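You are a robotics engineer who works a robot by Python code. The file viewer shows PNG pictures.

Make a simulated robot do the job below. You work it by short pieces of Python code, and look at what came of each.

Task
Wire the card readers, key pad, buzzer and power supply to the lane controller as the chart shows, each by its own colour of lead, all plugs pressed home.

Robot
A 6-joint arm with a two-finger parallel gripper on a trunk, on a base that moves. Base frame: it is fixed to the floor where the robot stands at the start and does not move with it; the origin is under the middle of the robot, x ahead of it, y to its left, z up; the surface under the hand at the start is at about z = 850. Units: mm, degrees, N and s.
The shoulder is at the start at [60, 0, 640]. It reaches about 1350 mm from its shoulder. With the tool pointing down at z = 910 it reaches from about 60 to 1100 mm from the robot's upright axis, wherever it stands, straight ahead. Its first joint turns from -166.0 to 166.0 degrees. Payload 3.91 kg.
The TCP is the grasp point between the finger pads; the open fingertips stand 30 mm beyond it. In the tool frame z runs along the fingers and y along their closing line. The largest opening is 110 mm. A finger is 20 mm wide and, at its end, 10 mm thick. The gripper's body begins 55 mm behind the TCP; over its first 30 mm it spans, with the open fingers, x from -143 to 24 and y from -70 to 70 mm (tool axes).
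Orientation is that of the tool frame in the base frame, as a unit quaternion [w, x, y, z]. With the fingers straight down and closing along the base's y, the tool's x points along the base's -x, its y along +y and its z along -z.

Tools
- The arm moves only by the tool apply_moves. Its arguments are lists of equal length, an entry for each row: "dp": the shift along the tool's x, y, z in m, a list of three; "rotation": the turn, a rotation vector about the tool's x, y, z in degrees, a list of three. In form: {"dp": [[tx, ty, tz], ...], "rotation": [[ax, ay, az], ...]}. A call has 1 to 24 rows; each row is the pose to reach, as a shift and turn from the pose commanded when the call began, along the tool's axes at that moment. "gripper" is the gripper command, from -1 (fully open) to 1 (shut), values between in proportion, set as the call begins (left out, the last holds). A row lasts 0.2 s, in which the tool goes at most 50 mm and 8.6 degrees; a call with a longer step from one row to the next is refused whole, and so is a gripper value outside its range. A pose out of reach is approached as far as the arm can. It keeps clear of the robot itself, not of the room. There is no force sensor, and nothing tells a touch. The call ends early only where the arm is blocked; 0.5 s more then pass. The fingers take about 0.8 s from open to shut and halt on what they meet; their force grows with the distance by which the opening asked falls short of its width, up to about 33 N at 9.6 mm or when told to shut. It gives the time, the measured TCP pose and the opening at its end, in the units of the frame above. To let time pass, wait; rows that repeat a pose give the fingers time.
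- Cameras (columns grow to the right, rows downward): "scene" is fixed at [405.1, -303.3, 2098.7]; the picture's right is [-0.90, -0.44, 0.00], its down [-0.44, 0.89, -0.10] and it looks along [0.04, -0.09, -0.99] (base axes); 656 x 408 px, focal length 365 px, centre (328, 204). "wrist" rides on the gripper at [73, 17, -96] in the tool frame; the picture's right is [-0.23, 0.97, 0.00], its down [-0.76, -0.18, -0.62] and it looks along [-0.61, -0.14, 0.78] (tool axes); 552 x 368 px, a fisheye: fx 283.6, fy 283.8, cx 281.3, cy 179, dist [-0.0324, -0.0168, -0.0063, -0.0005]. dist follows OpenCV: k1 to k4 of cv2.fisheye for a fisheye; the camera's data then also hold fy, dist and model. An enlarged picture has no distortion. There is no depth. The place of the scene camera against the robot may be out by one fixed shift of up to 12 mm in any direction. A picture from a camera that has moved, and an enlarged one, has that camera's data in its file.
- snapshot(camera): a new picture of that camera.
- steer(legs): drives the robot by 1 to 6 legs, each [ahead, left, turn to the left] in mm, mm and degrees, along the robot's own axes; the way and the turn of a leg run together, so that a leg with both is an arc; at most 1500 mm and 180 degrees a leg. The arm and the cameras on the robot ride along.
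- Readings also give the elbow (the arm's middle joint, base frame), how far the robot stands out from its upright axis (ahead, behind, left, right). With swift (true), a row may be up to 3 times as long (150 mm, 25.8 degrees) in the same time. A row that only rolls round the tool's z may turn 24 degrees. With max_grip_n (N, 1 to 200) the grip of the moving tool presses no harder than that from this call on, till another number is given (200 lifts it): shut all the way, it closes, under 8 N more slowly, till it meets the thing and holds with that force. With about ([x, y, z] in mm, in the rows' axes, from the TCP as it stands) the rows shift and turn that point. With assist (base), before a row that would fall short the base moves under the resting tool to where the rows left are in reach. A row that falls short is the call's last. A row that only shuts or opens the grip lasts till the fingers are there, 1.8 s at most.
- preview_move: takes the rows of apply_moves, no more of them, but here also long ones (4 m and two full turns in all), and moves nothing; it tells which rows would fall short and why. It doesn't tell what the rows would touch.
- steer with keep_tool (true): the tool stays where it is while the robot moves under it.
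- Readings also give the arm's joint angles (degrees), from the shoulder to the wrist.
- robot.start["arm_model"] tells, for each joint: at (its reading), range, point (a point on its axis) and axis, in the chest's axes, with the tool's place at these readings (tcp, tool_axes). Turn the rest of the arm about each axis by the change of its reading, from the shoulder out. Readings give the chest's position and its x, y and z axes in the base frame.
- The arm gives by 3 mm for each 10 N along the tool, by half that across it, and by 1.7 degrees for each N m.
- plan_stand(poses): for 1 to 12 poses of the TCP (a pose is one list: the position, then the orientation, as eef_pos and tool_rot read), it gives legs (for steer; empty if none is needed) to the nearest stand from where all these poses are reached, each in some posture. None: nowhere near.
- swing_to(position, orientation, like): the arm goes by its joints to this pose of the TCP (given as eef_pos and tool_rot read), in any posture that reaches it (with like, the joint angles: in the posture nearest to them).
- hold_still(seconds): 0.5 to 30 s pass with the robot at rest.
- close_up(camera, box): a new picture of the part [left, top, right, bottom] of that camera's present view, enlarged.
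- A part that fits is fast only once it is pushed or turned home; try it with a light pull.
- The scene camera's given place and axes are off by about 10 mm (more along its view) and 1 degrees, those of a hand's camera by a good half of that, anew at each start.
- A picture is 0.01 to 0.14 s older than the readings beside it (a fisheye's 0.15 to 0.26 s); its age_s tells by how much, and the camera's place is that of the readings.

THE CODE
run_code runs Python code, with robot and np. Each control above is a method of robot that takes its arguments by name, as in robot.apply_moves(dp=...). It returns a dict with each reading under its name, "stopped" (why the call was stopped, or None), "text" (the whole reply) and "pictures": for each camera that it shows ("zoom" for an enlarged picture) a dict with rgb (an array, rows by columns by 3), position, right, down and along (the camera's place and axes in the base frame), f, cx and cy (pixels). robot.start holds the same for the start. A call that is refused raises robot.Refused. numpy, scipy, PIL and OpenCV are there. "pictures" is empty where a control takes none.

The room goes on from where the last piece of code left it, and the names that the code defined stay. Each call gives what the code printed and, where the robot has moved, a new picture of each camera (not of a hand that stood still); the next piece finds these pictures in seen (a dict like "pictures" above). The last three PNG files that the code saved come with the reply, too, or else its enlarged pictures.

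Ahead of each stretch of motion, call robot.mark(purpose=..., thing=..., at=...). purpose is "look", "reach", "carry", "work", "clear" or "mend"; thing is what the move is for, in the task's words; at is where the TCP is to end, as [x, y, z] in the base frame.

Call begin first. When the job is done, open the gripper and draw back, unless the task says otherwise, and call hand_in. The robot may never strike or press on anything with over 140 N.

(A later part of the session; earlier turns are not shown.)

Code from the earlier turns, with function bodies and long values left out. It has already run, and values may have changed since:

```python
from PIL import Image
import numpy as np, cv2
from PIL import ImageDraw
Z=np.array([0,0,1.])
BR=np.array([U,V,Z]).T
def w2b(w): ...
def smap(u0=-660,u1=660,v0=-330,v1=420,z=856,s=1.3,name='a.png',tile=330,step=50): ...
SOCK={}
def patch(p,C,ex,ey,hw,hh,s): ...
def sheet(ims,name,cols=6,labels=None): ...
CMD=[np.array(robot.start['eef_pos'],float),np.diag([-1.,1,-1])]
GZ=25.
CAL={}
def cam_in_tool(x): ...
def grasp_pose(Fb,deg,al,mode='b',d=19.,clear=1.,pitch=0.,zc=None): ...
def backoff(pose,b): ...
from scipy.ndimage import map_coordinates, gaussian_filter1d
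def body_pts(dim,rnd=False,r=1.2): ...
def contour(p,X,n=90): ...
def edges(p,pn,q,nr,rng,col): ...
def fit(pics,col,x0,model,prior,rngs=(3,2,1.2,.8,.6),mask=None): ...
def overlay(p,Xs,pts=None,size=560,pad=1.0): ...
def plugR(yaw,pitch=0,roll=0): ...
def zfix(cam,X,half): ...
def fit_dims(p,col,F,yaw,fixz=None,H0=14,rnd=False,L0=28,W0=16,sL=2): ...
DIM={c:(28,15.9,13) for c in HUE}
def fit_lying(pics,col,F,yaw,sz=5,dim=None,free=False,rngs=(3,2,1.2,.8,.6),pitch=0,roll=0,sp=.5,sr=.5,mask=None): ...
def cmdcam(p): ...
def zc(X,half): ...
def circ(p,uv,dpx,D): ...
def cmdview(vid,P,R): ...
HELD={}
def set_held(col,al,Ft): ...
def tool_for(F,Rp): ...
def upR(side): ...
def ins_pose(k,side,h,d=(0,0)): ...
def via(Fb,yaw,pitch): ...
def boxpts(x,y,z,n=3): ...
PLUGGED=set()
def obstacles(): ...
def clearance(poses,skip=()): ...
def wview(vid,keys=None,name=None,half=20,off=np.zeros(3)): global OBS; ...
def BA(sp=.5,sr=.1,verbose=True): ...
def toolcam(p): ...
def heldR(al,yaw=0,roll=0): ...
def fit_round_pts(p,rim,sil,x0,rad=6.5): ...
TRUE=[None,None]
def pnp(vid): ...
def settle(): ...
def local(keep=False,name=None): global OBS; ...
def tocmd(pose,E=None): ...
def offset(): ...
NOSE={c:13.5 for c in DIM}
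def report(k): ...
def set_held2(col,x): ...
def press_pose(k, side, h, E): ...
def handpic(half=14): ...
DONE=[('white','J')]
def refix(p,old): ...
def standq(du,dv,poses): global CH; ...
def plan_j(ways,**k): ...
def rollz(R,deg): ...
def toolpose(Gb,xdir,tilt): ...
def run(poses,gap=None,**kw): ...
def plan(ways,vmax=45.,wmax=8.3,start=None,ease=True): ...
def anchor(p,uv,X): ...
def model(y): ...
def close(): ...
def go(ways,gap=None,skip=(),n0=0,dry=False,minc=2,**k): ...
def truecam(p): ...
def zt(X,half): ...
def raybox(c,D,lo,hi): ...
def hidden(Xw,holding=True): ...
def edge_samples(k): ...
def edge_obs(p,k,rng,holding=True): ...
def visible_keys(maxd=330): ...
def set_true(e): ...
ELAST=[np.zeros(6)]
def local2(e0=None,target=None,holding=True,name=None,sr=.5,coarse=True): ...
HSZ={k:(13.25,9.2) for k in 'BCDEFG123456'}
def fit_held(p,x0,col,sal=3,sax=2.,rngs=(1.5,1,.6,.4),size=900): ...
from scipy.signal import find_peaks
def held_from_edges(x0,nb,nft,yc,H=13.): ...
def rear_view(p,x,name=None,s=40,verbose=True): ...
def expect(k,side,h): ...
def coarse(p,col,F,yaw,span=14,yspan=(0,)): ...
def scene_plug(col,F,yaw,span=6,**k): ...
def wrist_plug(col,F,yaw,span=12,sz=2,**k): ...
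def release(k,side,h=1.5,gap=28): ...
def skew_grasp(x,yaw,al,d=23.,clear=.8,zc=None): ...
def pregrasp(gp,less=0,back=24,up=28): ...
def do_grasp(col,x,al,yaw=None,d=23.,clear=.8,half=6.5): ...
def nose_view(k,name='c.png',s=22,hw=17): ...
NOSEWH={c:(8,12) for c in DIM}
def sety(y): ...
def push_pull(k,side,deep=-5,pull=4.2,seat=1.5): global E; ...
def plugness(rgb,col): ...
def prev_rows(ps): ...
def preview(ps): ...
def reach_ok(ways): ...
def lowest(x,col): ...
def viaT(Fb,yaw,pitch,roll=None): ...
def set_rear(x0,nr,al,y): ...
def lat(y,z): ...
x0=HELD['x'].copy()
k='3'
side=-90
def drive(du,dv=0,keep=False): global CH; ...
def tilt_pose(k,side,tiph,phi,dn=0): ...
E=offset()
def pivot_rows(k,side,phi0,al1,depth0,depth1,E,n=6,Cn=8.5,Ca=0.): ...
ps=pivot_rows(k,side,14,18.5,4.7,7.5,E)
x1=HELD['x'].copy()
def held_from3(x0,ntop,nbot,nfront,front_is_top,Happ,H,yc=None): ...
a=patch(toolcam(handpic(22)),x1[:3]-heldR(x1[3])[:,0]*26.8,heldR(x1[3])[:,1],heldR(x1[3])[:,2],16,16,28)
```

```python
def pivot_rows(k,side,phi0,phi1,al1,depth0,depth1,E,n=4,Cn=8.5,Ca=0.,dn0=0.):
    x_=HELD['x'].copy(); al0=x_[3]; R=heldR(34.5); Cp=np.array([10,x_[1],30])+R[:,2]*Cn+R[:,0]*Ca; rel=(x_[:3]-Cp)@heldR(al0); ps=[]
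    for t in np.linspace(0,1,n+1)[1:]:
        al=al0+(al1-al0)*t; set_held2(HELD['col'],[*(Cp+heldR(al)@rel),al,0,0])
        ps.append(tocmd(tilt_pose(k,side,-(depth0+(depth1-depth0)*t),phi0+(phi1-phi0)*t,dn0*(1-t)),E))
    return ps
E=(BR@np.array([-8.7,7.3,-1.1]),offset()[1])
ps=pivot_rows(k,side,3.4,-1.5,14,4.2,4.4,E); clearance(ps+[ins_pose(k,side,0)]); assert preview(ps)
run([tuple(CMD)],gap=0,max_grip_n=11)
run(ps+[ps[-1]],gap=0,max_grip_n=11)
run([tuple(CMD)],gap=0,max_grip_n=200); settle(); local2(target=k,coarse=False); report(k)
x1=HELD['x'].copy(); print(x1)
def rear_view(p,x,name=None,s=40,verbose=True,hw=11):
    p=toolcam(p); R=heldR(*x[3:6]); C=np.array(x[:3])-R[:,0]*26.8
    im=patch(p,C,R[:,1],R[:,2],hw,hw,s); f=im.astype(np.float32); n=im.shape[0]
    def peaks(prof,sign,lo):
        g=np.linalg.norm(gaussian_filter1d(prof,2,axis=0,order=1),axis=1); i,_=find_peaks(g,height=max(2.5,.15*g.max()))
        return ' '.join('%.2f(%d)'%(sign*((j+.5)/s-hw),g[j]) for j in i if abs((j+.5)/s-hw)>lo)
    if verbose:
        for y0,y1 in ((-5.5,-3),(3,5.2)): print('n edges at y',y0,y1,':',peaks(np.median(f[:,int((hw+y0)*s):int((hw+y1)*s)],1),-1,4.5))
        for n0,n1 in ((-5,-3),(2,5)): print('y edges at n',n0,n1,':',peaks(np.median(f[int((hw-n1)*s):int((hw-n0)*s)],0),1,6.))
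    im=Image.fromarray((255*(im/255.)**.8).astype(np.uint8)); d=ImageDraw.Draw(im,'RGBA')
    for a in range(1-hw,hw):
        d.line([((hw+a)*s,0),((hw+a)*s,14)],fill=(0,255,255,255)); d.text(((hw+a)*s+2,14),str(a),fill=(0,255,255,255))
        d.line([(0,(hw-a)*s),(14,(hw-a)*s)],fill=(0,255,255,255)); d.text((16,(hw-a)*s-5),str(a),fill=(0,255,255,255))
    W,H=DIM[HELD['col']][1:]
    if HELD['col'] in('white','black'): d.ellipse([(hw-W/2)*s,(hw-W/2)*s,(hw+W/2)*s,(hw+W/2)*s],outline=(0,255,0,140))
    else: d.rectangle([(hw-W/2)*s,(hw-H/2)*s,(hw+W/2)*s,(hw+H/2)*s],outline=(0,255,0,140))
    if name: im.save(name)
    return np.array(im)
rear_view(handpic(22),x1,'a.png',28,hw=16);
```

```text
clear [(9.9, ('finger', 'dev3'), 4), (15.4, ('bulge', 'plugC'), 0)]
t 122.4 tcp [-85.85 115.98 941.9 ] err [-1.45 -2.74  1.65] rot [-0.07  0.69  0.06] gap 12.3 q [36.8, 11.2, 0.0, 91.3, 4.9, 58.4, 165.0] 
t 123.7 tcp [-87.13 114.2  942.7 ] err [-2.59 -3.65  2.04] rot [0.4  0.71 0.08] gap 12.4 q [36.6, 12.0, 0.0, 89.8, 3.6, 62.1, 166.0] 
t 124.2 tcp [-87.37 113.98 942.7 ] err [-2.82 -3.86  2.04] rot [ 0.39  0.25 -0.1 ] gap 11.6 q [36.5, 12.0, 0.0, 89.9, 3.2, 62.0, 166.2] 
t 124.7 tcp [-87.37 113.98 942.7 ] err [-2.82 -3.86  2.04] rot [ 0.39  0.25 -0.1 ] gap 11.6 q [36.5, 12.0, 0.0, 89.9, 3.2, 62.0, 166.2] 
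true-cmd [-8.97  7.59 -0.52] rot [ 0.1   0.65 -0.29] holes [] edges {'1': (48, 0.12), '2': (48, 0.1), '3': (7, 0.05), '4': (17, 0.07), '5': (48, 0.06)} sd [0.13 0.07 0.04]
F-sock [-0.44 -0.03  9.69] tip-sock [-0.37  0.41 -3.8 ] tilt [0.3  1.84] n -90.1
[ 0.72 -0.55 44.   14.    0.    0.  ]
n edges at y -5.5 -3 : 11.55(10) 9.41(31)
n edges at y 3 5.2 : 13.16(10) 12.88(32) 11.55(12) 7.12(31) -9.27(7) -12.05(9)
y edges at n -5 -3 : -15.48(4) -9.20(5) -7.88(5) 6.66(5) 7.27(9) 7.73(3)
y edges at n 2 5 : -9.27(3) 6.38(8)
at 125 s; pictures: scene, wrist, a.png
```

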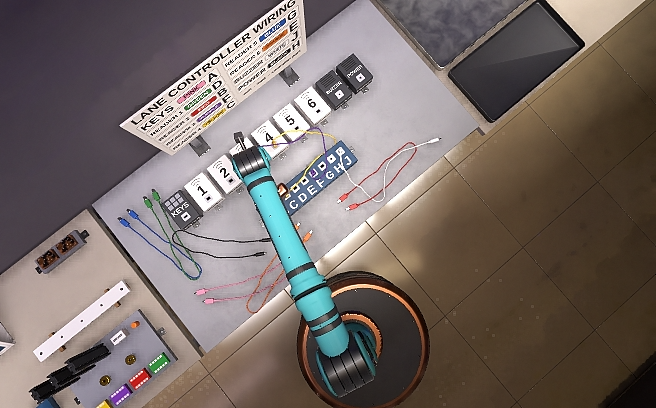

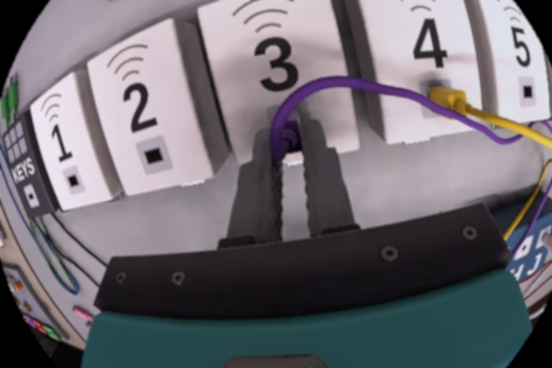

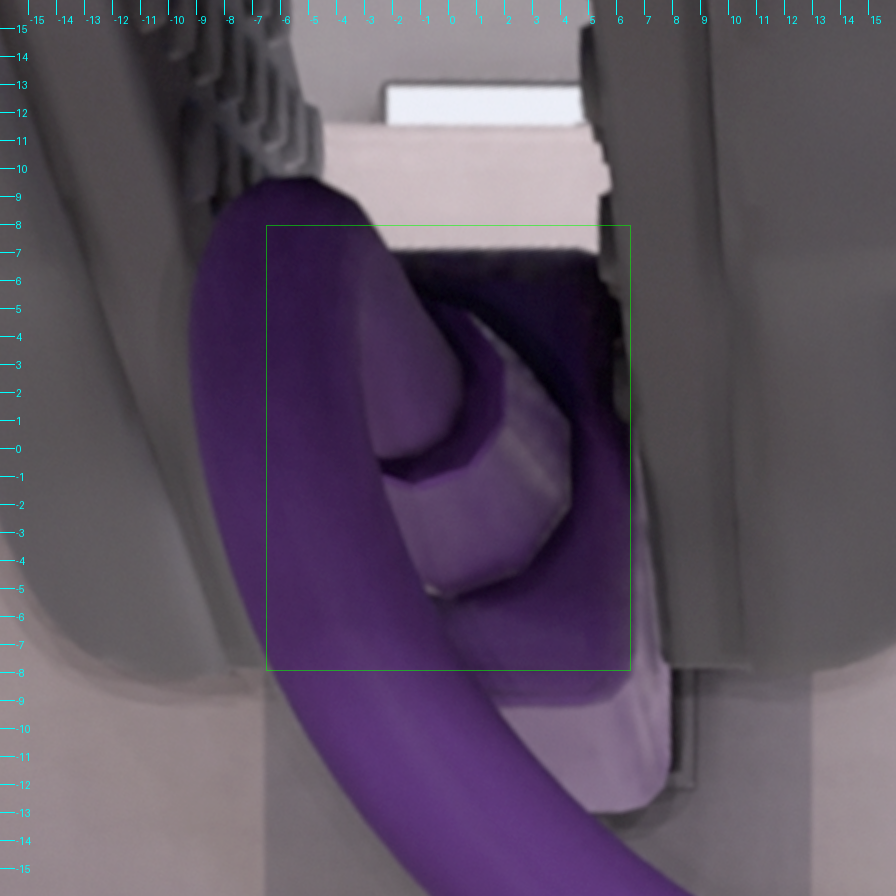

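```python
held_from3(x1,7.12,-9.27,-13.05,False,16.3,16.2); set_true(ELAST[0]); report(k)
clearance([ins_pose(k,side,0)])
def push_pull(k,side,deep=-5,pull=3.4,seat=1.,hs=(15,13.5,11.5,8.5,5),E_=None):
    global E
    E=offset() if E_ is None else E_
    ps=[tocmd(ins_pose(k,side,h),E) for h in hs]+[press_pose(k,side,h,E) for h in (1,-2.5,deep,deep,0,pull)]
    assert preview(ps)
    run(ps); settle(); local2(expect(k,side,seat),target=k); report(k)
    F=TRUE[0]+TRUE[1]@HELD['F']; h=(F-SOCK[k])[2]; print('seat height %.2f, pull stretch %.2f mm'%(h,pull-h)); return h
print(offset()[0]@BR)
```

```text
cam [-129.21   13.08  -37.57] depth shift -0.71 rear n -1.28 front n -0.23 alpha 16.35 F [ 1.07 -0.55 43.33]
F-sock [-0.45  0.13 10.43] tip-sock [-0.38  0.01 -3.07] tilt [ 0.3 -0.5] n -90.1
clear [(8.6, ('finger', 'dev3'), 0), (9.7, ('bulge', 'plugC'), 0)]
[-9.13  7.63 -0.5 ]
at 125 s; pictures: none, as the robot has not moved
```

```python
dP,dR=offset(); h=push_pull(k,side,hs=(9,7,4),E_=(dP-Z*.5,dR))
rear_view(handpic(22),x1,'a.png',28,hw=16);
```

```text
t 126.8 tcp [-85.74 113.29 932.9 ] err [-1.89 -4.07 -1.11] rot [-0.44  0.37 -0.27] gap 11.6 q [36.6, 12.2, 0.0, 90.5, 3.7, 61.5, 165.8] 
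t 127.3 tcp [-85.74 113.29 932.9 ] err [-1.89 -4.07 -1.11] rot [-0.44  0.37 -0.27] gap 11.6 q [36.6, 12.2, 0.0, 90.5, 3.7, 61.5, 165.8] 
true-cmd [-9.02  7.92 -3.36] rot [-0.48  0.79 -0.37] holes ['1', '2', '5'] edges {'1': (48, 0.13), '2': (48, 0.12), '3': (7, 0.05), '4': (16, 0.06), '5': (48, 0.04)} sd [0.08 0.05 0.04]
F-sock [-0.08  0.15  1.  ] tip-sock [ -0.11   0.01 -12.5 ] tilt [-0.14 -0.58] n -90.1
seat height 1.00, pull stretch 2.40 mm
n edges at y -5.5 -3 : 14.16(7) 9.88(29) -10.98(4)
n edges at y 3 5.2 : 15.20(10) 14.91(33) 14.16(14) -9.30(6) -11.12(10)
y edges at n -5 -3 : -15.73(2) -9.16(5) -8.02(4) 6.62(5) 7.30(8) 7.73(3)
y edges at n 2 5 : -9.73(3) 6.23(2)
at 127 s; pictures: scene, wrist, a.png
```

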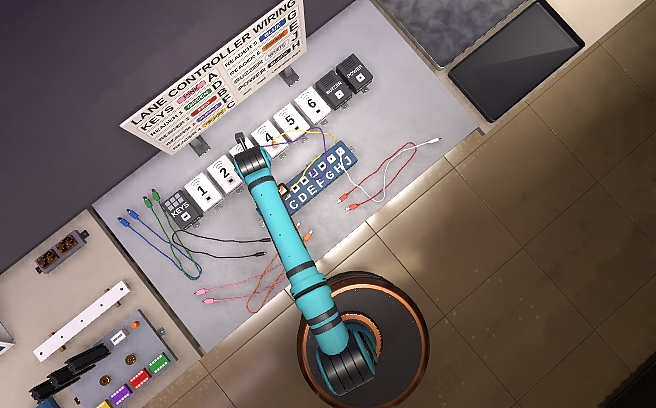

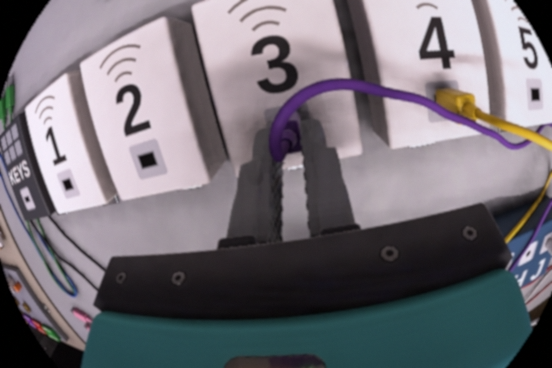

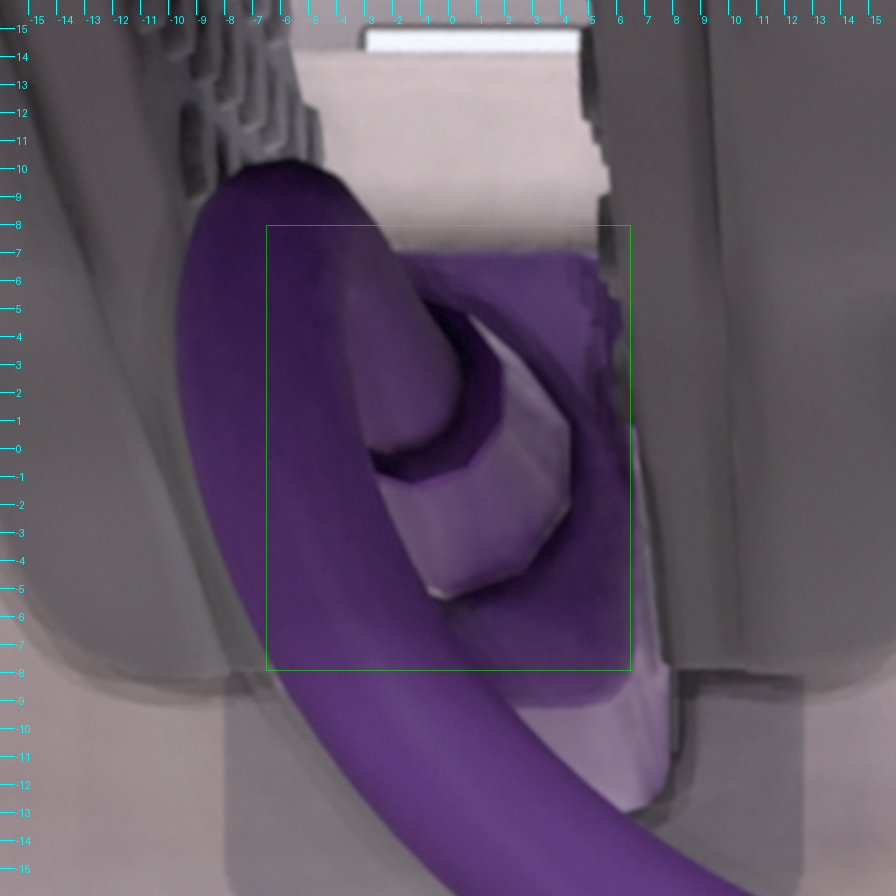

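```python
PLUGGED.add('3'); DONE.append(('purple','3')); DIM['purple']=(28,15.9,13); NOSEWH['purple']=(8,12)
smap(-640,560,-280,340,853,1.6,'a.png',tile=300);
smap(-60,260,-120,200,888,4,'b.png',tile=160);
```

```text
at 127 s; pictures: a.png, b.png
```

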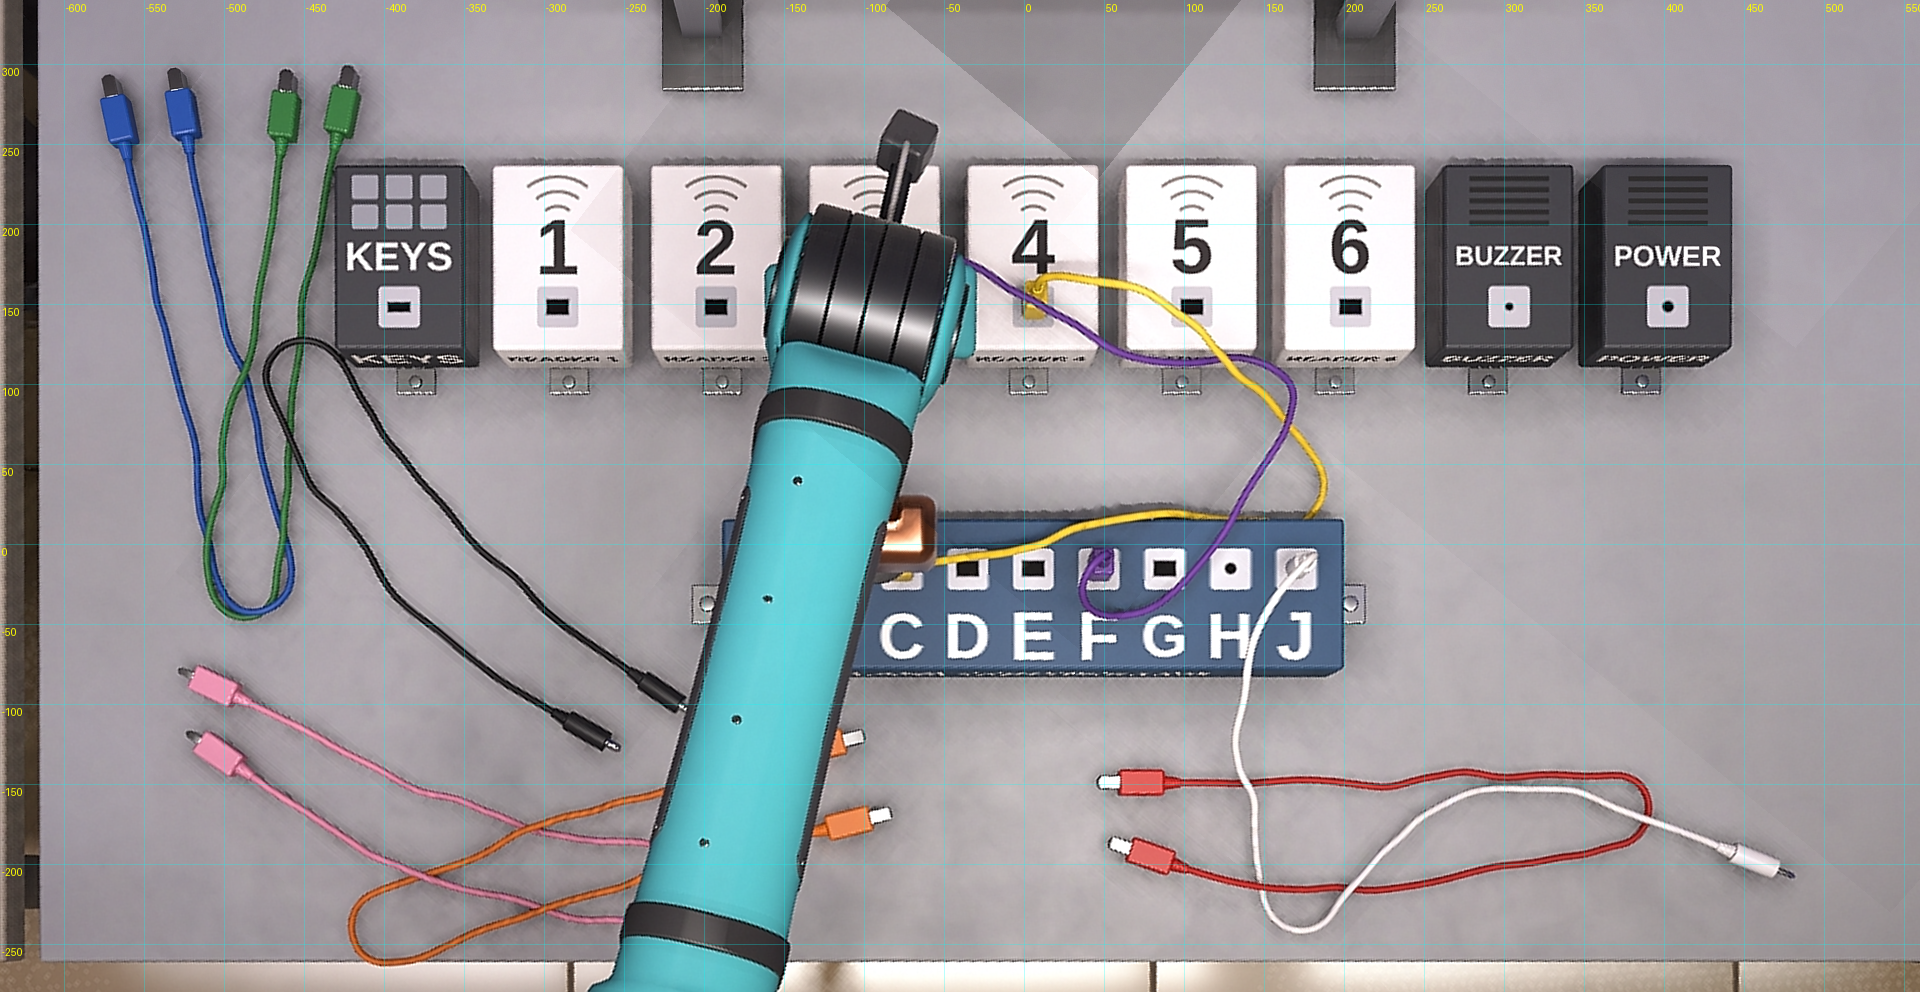

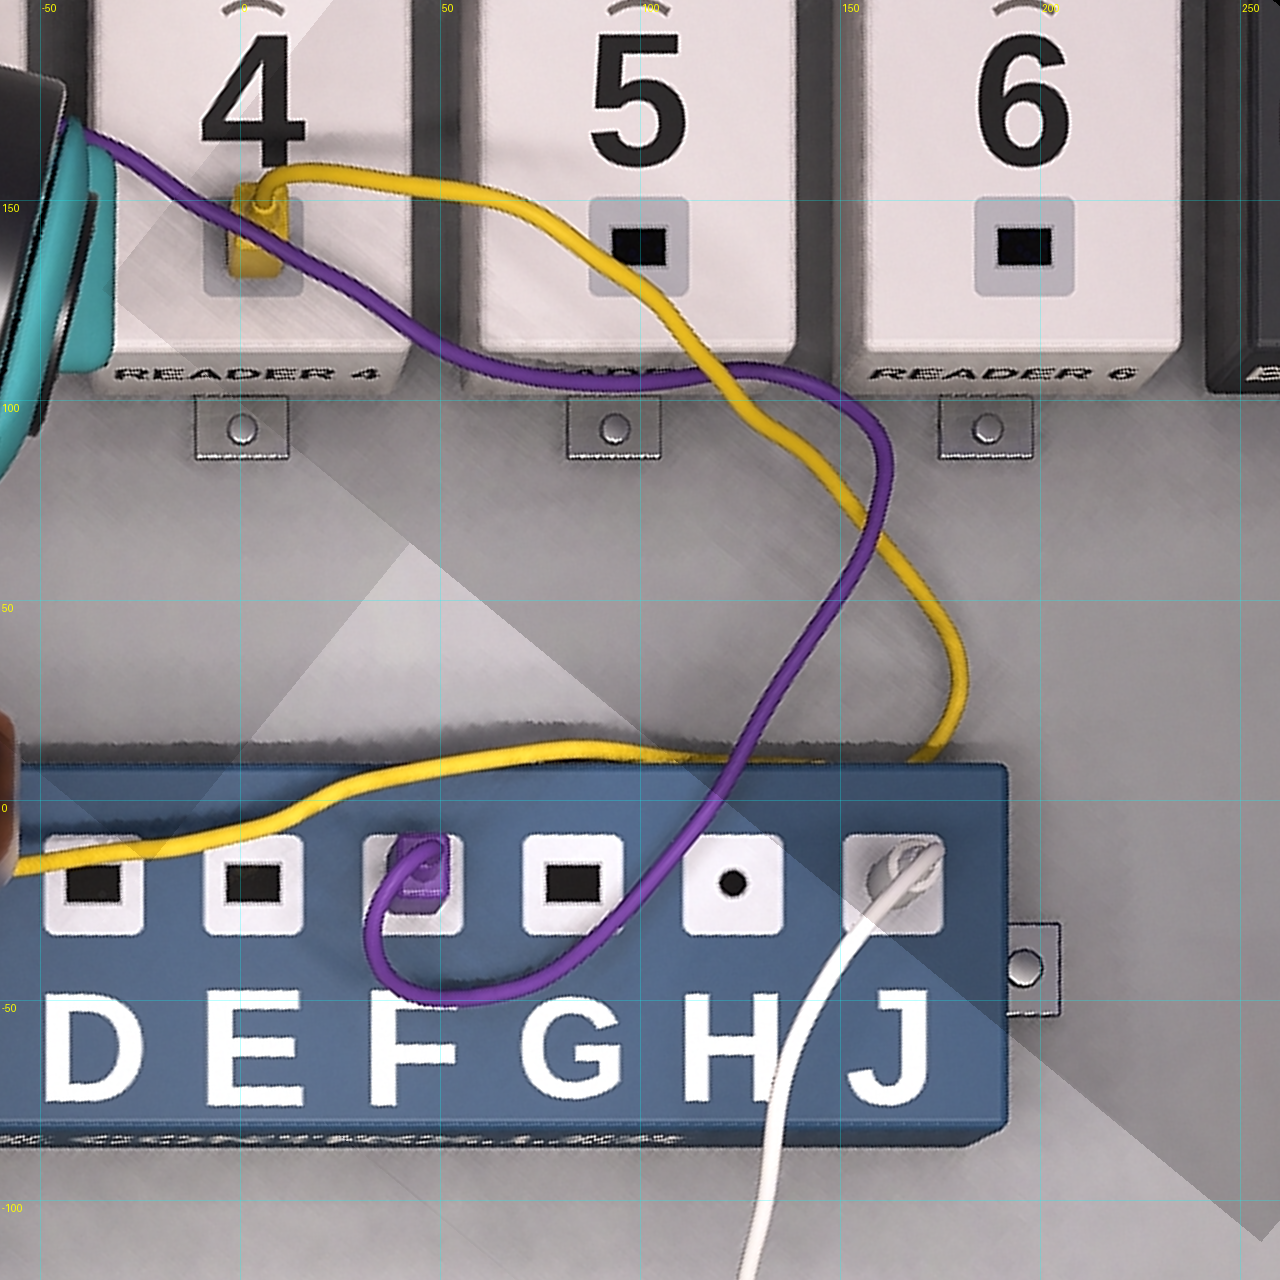

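```python
print(DIM,NOSE,NOSEWH,HSZ); print({k:w2b(v).round(1) for k,v in SOCK.items()})
m=smap(-660,660,-330,330,856,1.45,'a.png')
```

```text
{'red': (28, 15.9, 13), 'orange': (28, 15.9, 13), 'yellow': (28, 15.9, 13), 'green': (28, 15.9, 13), 'blue': (28, 15.9, 13), 'purple': (28, 15.9, 13), 'pink': (28, 15.9, 13), 'white': (28, 12.9, 12.9), 'black': (28, 13, 13)} {'red': 13.5, 'orange': 13.5, 'yellow': 13.5, 'green': 13.5, 'blue': 13.5, 'purple': 13.5, 'pink': 13.5, 'white': 13.5, 'black': 13.5} {'red': (8, 12), 'orange': (8, 12), 'yellow': (8, 12), 'green': (8, 12), 'blue': (8, 12), 'purple': (8, 12), 'pink': (4.5, 12), 'white': (3.5, 3.5), 'black': (5.5, 5.5)} {'B': (13.25, 9.2), 'C': (13.25, 9.2), 'D': (13.25, 9.2), 'E': (13.25, 9.2), 'F': (13.25, 9.2), 'G': (13.25, 9.2), '1': (13.25, 9.2), '2': (13.25, 9.2), '3': (13.25, 9.2), '4': (13.25, 9.2), '5': (13.25, 9.2), '6': (13.25, 9.2), 'A': (13.25, 5.7), 'K': (13.25, 5.7), 'H': (6.7, 6.7), 'P': (6.7, 6.7), 'J': (4.7, 4.7), 'Z': (4.7, 4.7)}
{'A': array([-156.7,  -20.9,  887.7]), 'B': array([-116.7,  -20.8,  887.7]), 'C': array([-76.7, -20.8, 887.7]), 'D': array([-36.7, -20.8, 887.7]), 'E': array([  3.3, -20.8, 887.7]), 'F': array([ 43.3, -20.8, 887.7]), 'G': array([ 83.3, -20.8, 887.7]), 'H': array([123.3, -20.8, 887.7]), 'J': array([163.3, -20.7, 887.7]), 'K': array([-382.3,  138. ,  888.3]), '1': array([-285.9,  138. ,  888.3]), '2': array([-189.5,  138.1,  888.3]), '3': array([-93.1, 138.1, 888.3]), '4': array([  3.2, 138.2, 888.3]), '5': array([ 99.6, 138.2, 888.3]), '6': array([196. , 138.3, 888.3]), 'Z': array([292.4, 138.3, 888.3]), 'P': array([388.7, 138.4, 888.3])}
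at 127 s; pictures: a.png
```

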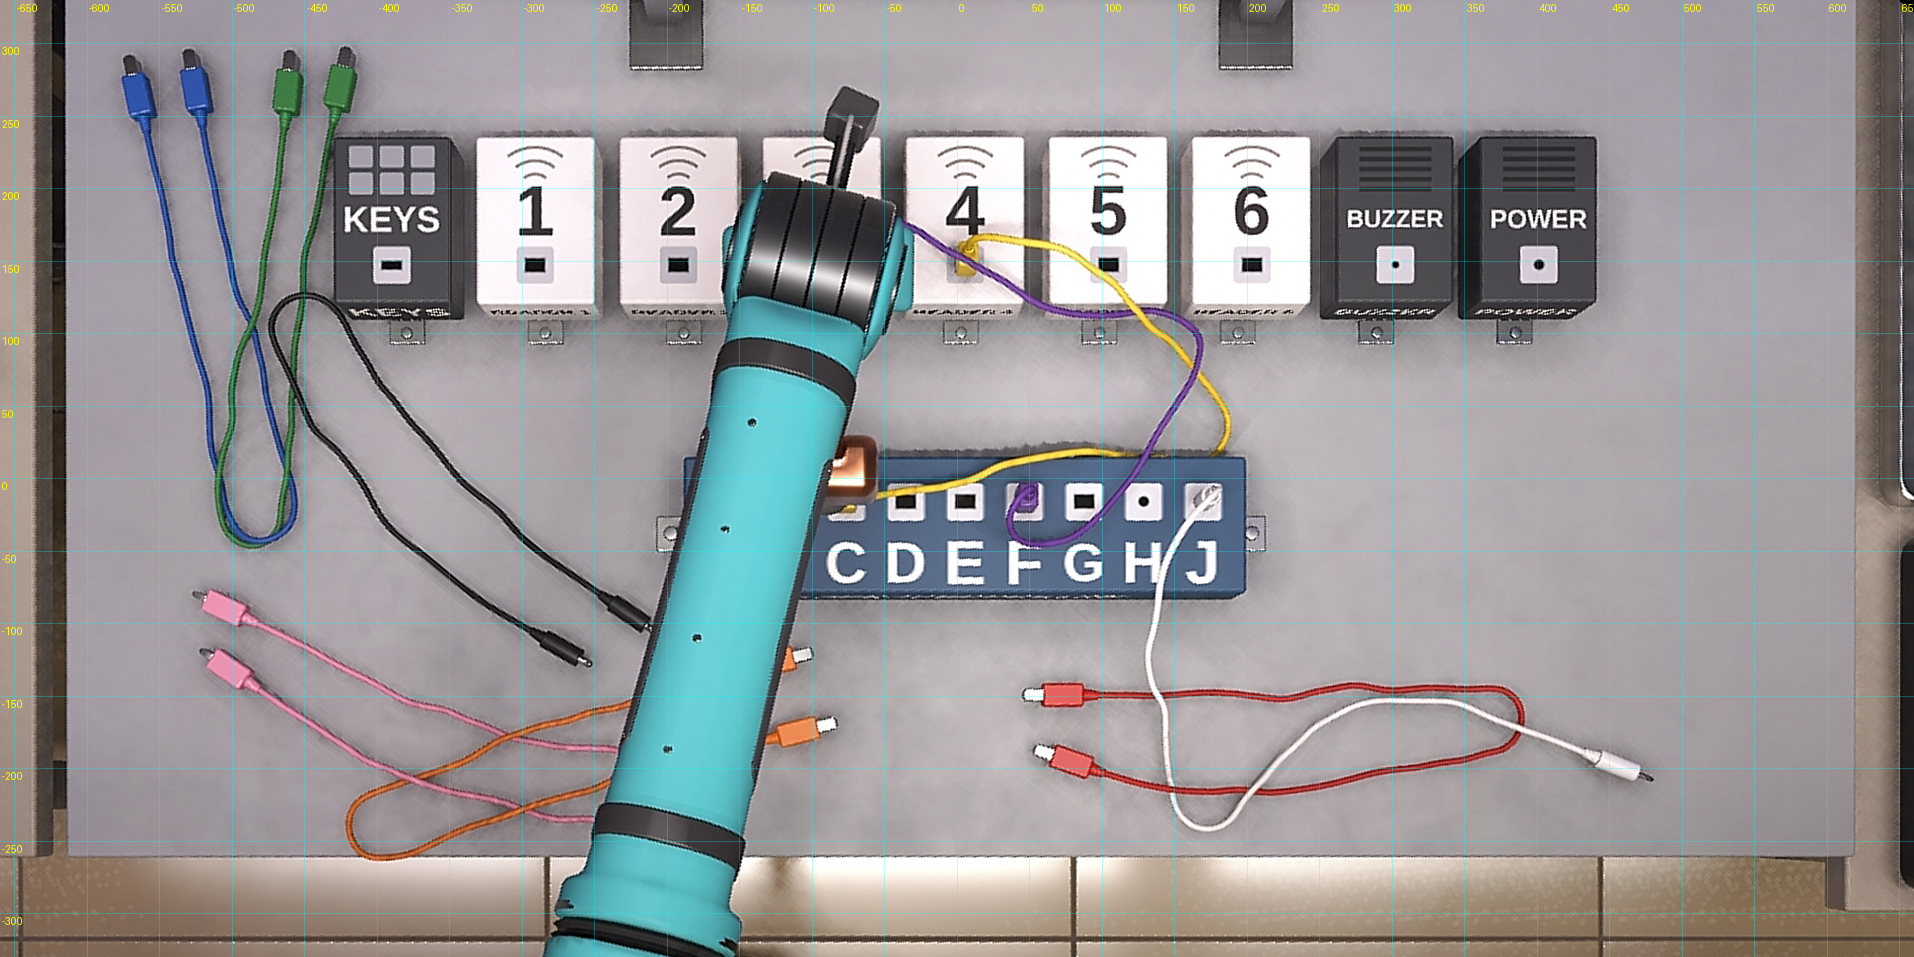

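```python
xb=[-215,-100,853.5,-33]
gp=grasp_pose(xb[:2],-33,40,d=23,clear=.8,zc=847)
pg=pregrasp(gp)
st=press_pose('3',-90,1.0,E)
w=[backoff(st,45),toolpose([-150,60,1010],110,5),toolpose([-255,-60,945],142,42),pg]
ps=go(w,dry=True,n0=2)
print(w2b(pg[0]+pg[1][:,2]*GZ))
clearance([gp])
```

```text
qmin [ 11.  10.   0.  78. -33.  63. 139.   0.] qmax [ 37.  13.   0. 102.   3. 107. 166.   0.] maxstep [3. 1. 0. 5. 5. 9. 4. 0.]
clear []
rows 13
[-252.24  -75.82  886.67]
clear [(2.2, ('finger', 'table'), 0), (21.3, ('cam', 'table'), 0)]
at 127 s; pictures: scene, wrist
```

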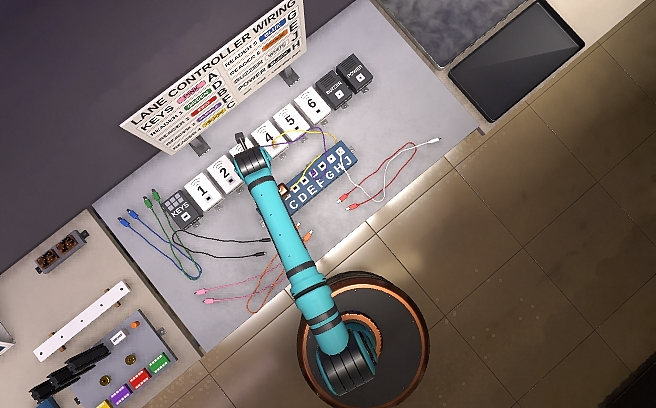

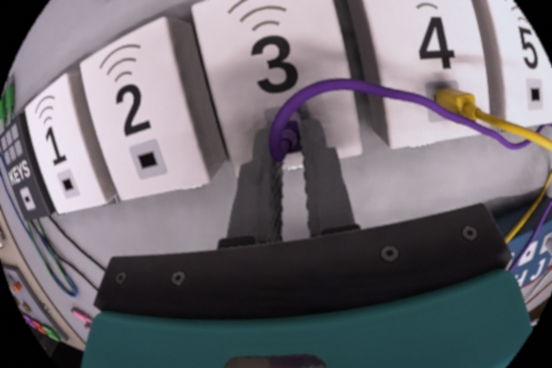

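```python
release('3',-90,1.0)
robot.mark(purpose='reach',thing='black lead, first plug',at=[float(v) for v in gp[0]])
w=[backoff(tuple(CMD),50),toolpose([-150,60,1010],110,5),toolpose([-255,-60,945],142,42),pg]
go(w,n0=2); settle()
x,ov=wrist_plug('black',[-215-9*0,-100,853.5],-33,span=16)
sheet(ov,'a.png')
```

```text
t 128.6 tcp [-84.91 113.88 932.9 ] err [-1.05 -3.48  1.29] rot [-0.77  0.3  -0.28] gap 27.6 q [36.6, 12.4, 0.0, 90.3, 3.6, 61.9, 165.8] 
qmin [ 11.  10.   0.  78. -33.  63. 139.   0.] qmax [ 37.  13.   0. 102.   3. 107. 166.   0.] maxstep [3. 2. 0. 5. 5. 9. 3. 0.]
clear []
rows 14
t 132.1 tcp [-271.36  -69.7   905.9 ] err [-3.06 -4.31  3.16] rot [-0.22  0.13  0.02] gap 27.6 q [10.4, 10.6, 0.0, 102.7, -32.8, 104.9, 139.2] 
t 132.6 tcp [-271.27  -69.66  905.9 ] err [-2.97 -4.27  3.16] rot [-0.2  -0.05 -0.05] gap 27.6 q [10.4, 10.6, 0.0, 102.7, -32.9, 104.8, 139.2] 
coarse 0.72 [-201.  -100.   853.5] -33
black [-197.56 -102.41  852.93  -33.1    -0.67   -0.01   28.     13.     13.  ] [81] 81 0.05 sd [0.83 0.57 0.25 0.21 0.37 0.5 ]
at 133 s; pictures: scene, wrist, a.png
```

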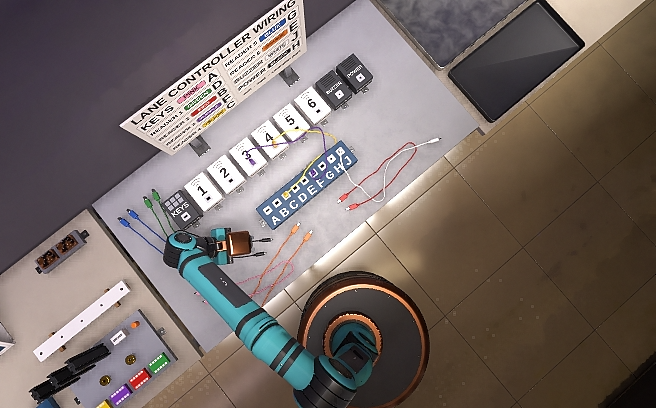

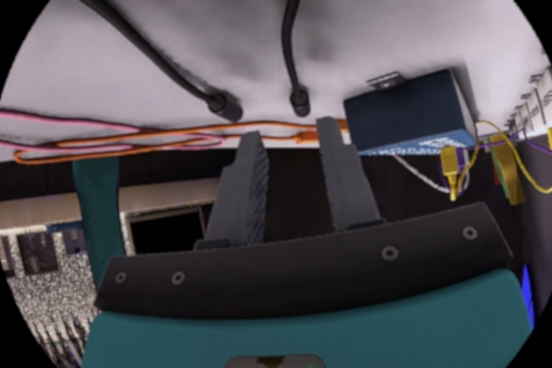

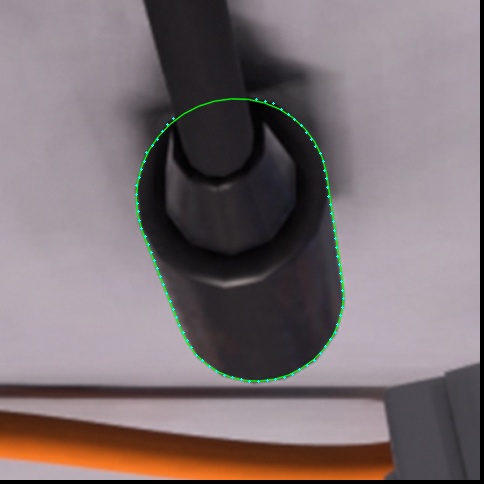

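```python
do_grasp('black',x,40,d=23.)
x0=HELD['x'].copy()
hp=handpic(); im=rear_view(hp,x0,'b.png',s=36)
Image.fromarray(hp['rgb']).save('a.png'); print(hp['rgb'].shape)
```

```text
clear [(1.6, ('finger', 'table'), 4), (8.4, ('finger', 'ctrl'), 4), (20.7, ('cam', 'table'), 4)]
t 134.0 tcp [-235.16  -85.29  876.4 ] err [-4.46 -4.49  2.22] rot [-0.2  -0.05  0.05] gap 27.6 q [13.3, 9.5, 0.0, 107.3, -34.1, 100.5, 139.0] 
t 134.6 tcp [-235.37  -85.06  876.4 ] err [-4.68 -4.25  2.22] rot [-0.38 -0.07  0.02] gap 11.5 q [13.2, 9.5, 0.0, 107.3, -34.1, 100.6, 139.0] 
F [-9.61 -0.4  43.57]
n edges at y -5.5 -3 : 10.21(10) 9.26(4) 9.10(4) 7.40(8) 7.10(27) 5.65(9) 5.49(8) 4.76(4)
n edges at y 3 5.2 : 10.68(5) 10.54(5) 9.29(5) 4.76(4) -5.60(7) -7.10(3) -8.62(4)
y edges at n -5 -3 : -9.65(2) -8.93(2) -6.68(3) -6.01(2) 7.40(3)
y edges at n 2 5 : -7.40(2) 9.93(2)
(552, 552, 3)
at 135 s; pictures: scene, wrist, b.png, a.png
```

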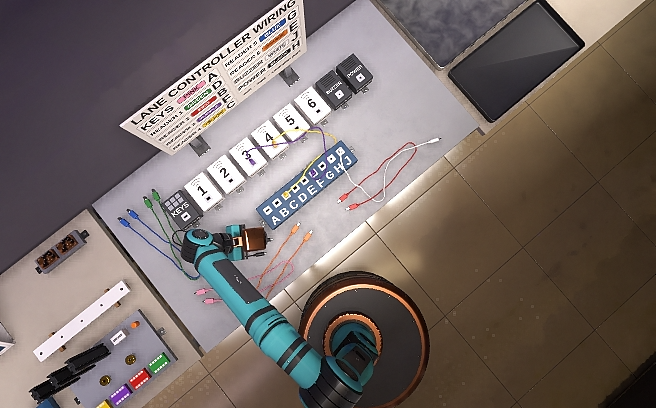

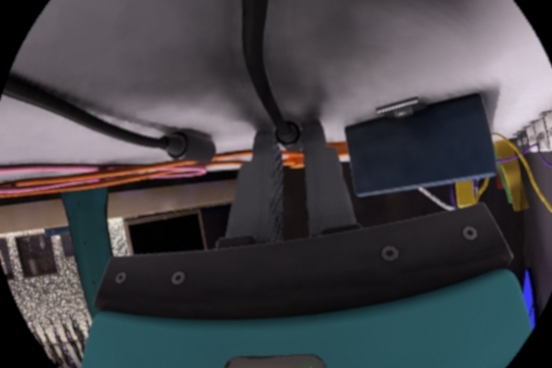

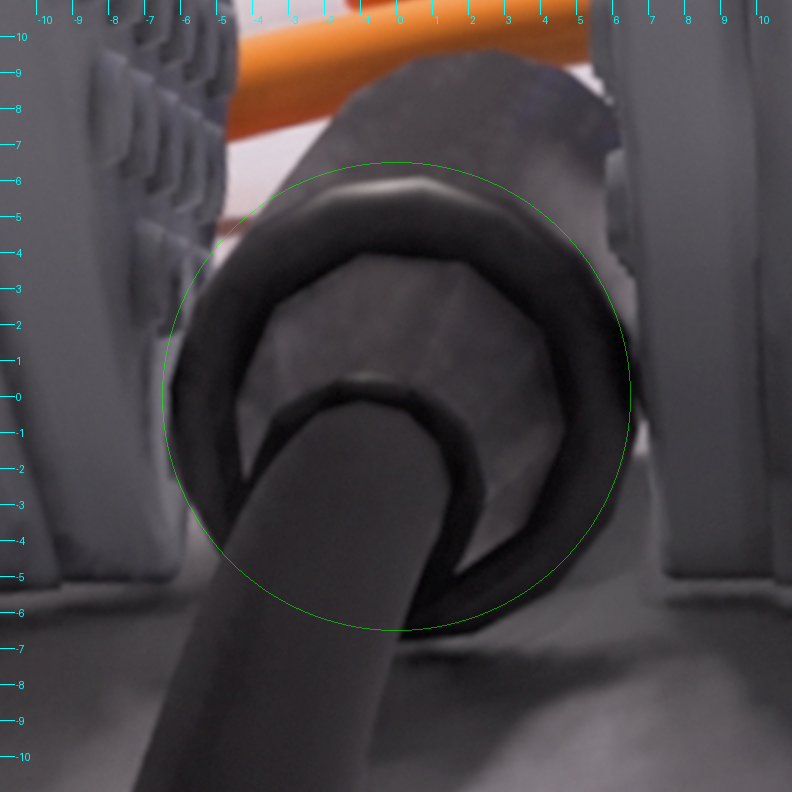

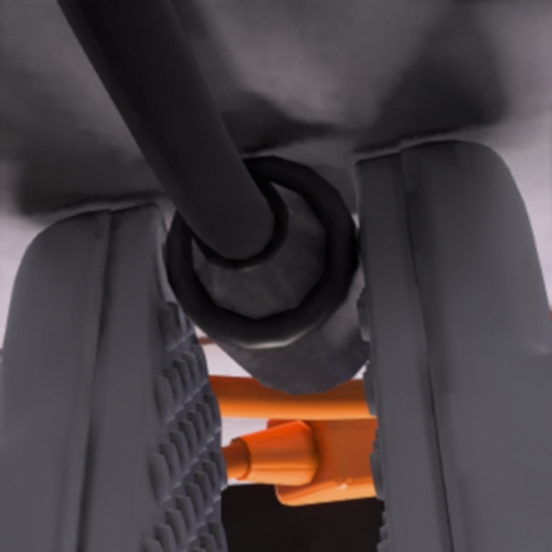

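```python
held_from_edges(x0,-6.7,9.6,0.15)
Eg=(BR@np.array([-9,7.,-1]),np.eye(3))
k='H'; side=-88
tgt=tocmd(ins_pose(k,side,21),Eg)
w=[via([-205,-85,900],-35,8),via([-170,10,975],-45,45),via([-30,40,985],-60,82),via([105,10,965],-82,90),tocmd(ins_pose(k,side,40),Eg),tgt]
ps=go(w,dry=True,n0=2)
clearance([ins_pose(k,side,-1)])
```

```text
rear n -0.2 front n -0.06 alpha 40.3 F [-9.57 -0.25 43.61]
qmin [ 14.   1.   0.  87. -33.  46. 116.   0.] qmax [ 64.  10.   0. 106.  37. 101. 138.   0.] maxstep [5. 1. 0. 5. 7. 5. 4. 0.]
clear [(1.7, ('finger', 'plugJ'), 14)]
rows 17
clear [(7.6, ('finger', 'ctrl'), 0), (10.5, ('finger', 'plugJ'), 0), (22.8, ('bulge', 'table'), 0)]
at 135 s; pictures: scene, wrist
```

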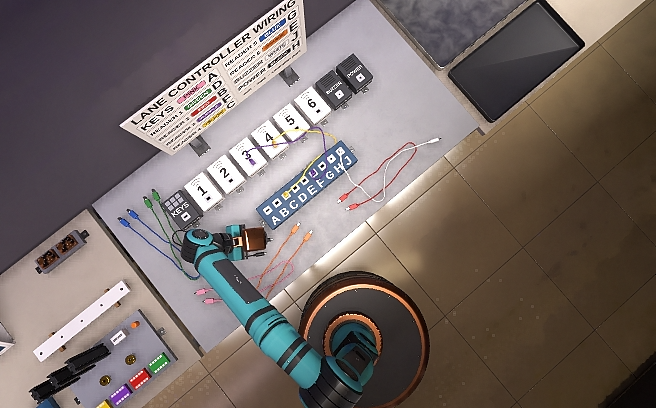

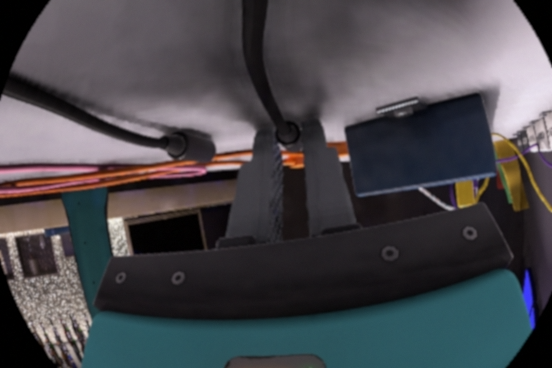

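```python
side=-100
tgt=tocmd(ins_pose(k,side,21),Eg)
w=[via([-205,-85,900],-35,8),via([-170,10,975],-48,45),via([-30,40,985],-68,82),via([105,10,965],-94,90),tocmd(ins_pose(k,side,40),Eg),tgt]
robot.mark(purpose='carry',thing='black plug to controller port H',at=[float(v) for v in tgt[0]])
go(w,n0=2); settle()
local2(np.r_[Eg[0],0,0,0],target=k,name='a.png'); report(k)
hp=handpic(); im=rear_view(hp,x0,'b.png',s=36); nose_view(k)
```

```text
qmin [ 14.  -0.   0.  87. -33.  38. 125.   0.] qmax [ 61.  10.   0. 108.  29. 100. 138.   0.] maxstep [4. 2. 0. 5. 6. 6. 4. 0.]
clear [(2.9, ('finger', 'plugJ'), 15)]
rows 18
t 138.9 tcp [126.09 -52.56 949.4 ] err [-2.8  -4.17  0.3 ] rot [-0.34  0.5  -0.18] gap 11.5 q [61.0, -0.6, 0.0, 108.5, 28.1, 38.8, 136.4] 
t 139.4 tcp [126.09 -52.56 949.3 ] err [-2.8  -4.17  0.2 ] rot [-0.34  0.5  -0.18] gap 11.5 q [61.0, -0.6, 0.0, 108.5, 28.1, 38.8, 136.4] 
true-cmd [-5.65 -0.56 -1.96] rot [-0.11  0.8  -0.26] holes ['D', 'E'] edges {'B': (13, 0.15), 'C': (15, 0.08), 'D': (33, 0.16), 'E': (40, 0.17), 'F': (20, 0.05), 'G': (24, 0.1), 'J': (20, 0.07), '4': (16, 0.09), '5': (29, 0.02)} sd [0.05 0.05 0.11]
F-sock [ 3.08 -7.6  20.02] tip-sock [ 2.89 -7.62  6.53] tilt [-0.8  -0.11] n -100.3
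n edges at y -5.5 -3 : 8.38(7) 6.04(3) -10.90(4)
n edges at y 3 5.2 : 10.46(10) 9.26(7) -5.65(20) -8.49(20)
y edges at n -5 -3 : -9.10(2) -6.32(4) -6.10(5) 6.90(9) 10.18(2)
y edges at n 2 5 : -7.79(6) -7.07(6) -6.29(9) 6.12(8) 6.35(7) 9.82(3)
at 140 s; pictures: scene, wrist, a.png, b.png, c.png
```

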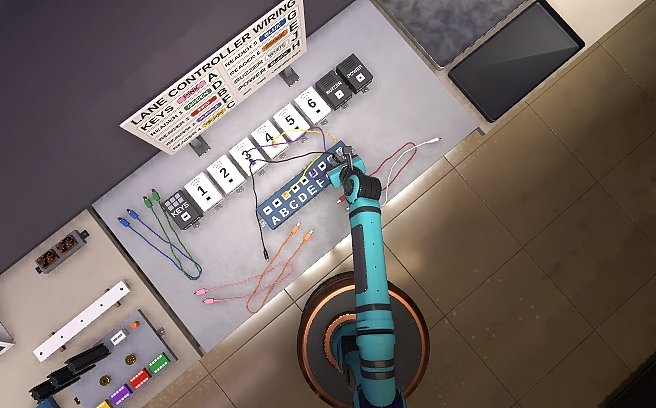

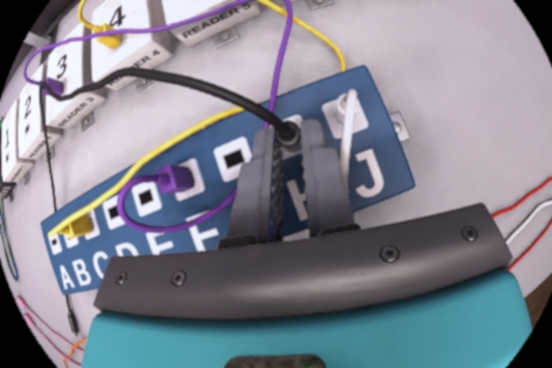

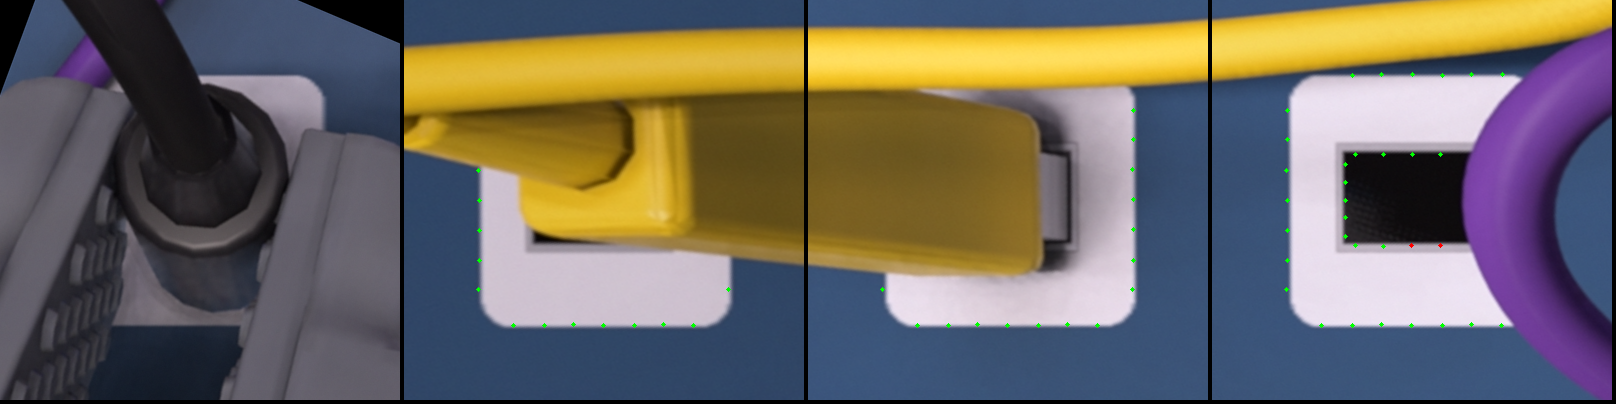

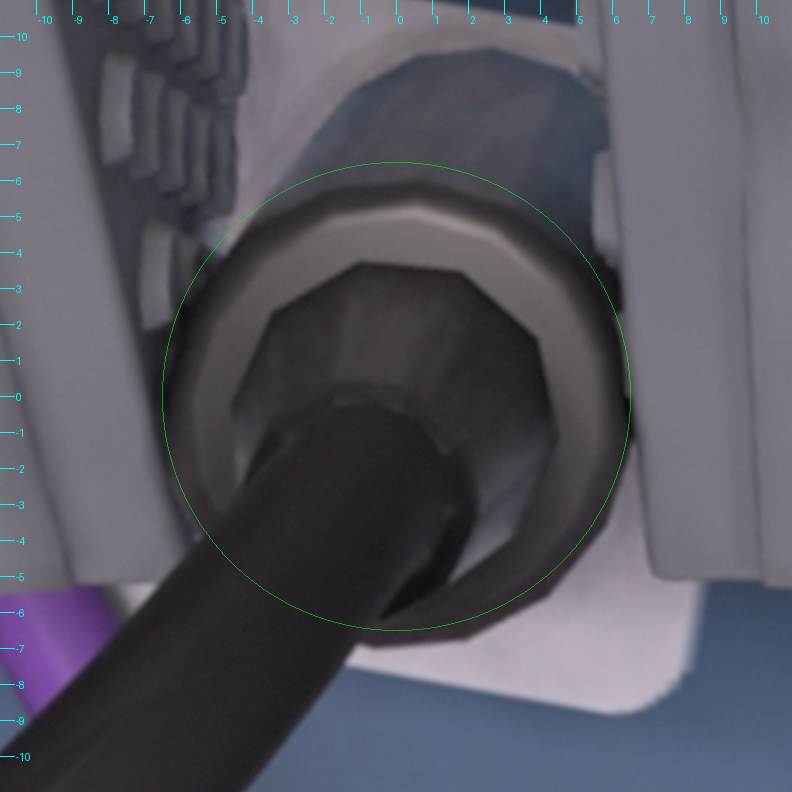

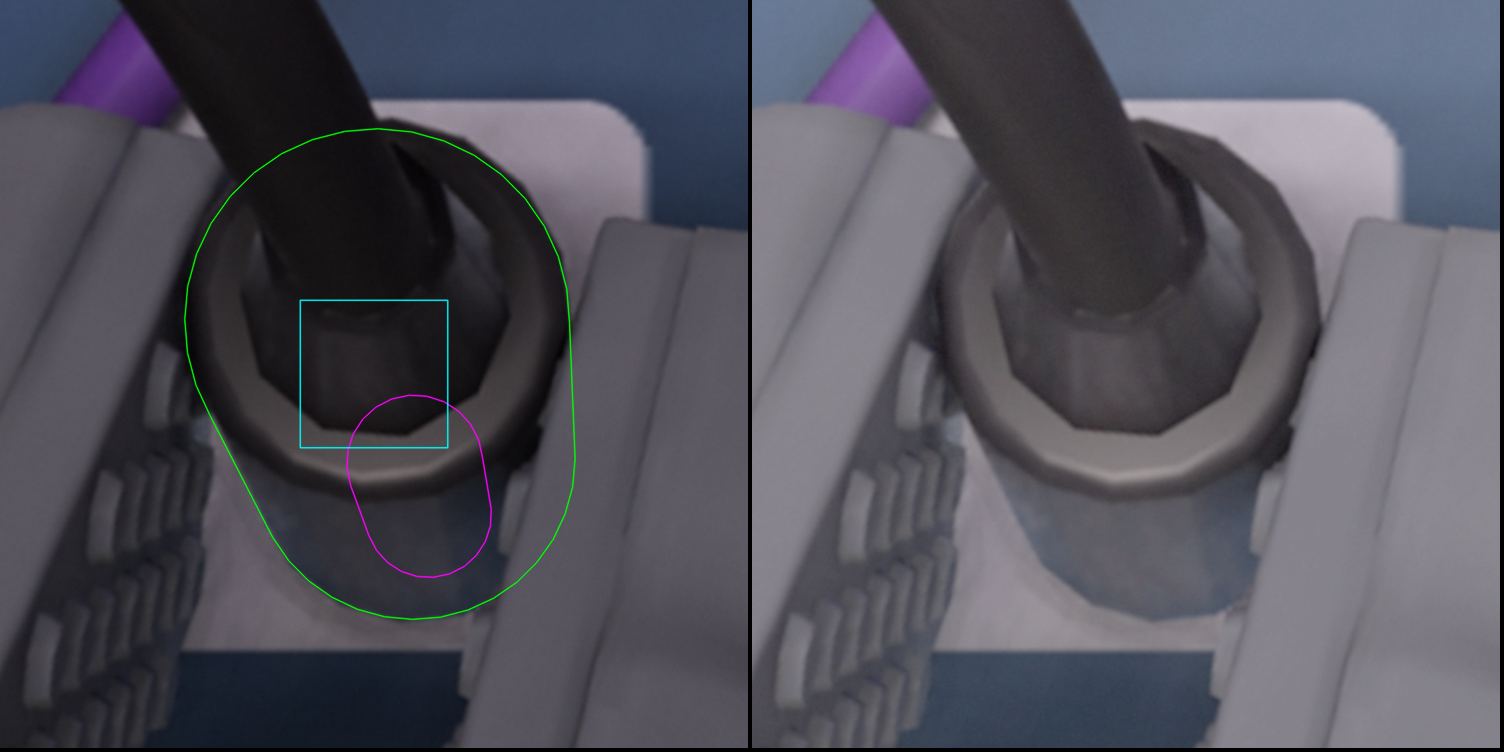

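```python
m=smap(-350,300,-220,260,885,2.6,'a.png')
p=zc(SOCK['3']+Z*20,60); Image.fromarray(p['rgb']).resize((1100,1100)).save('b.png')
```

```text
at 140 s; pictures: a.png, b.png
```

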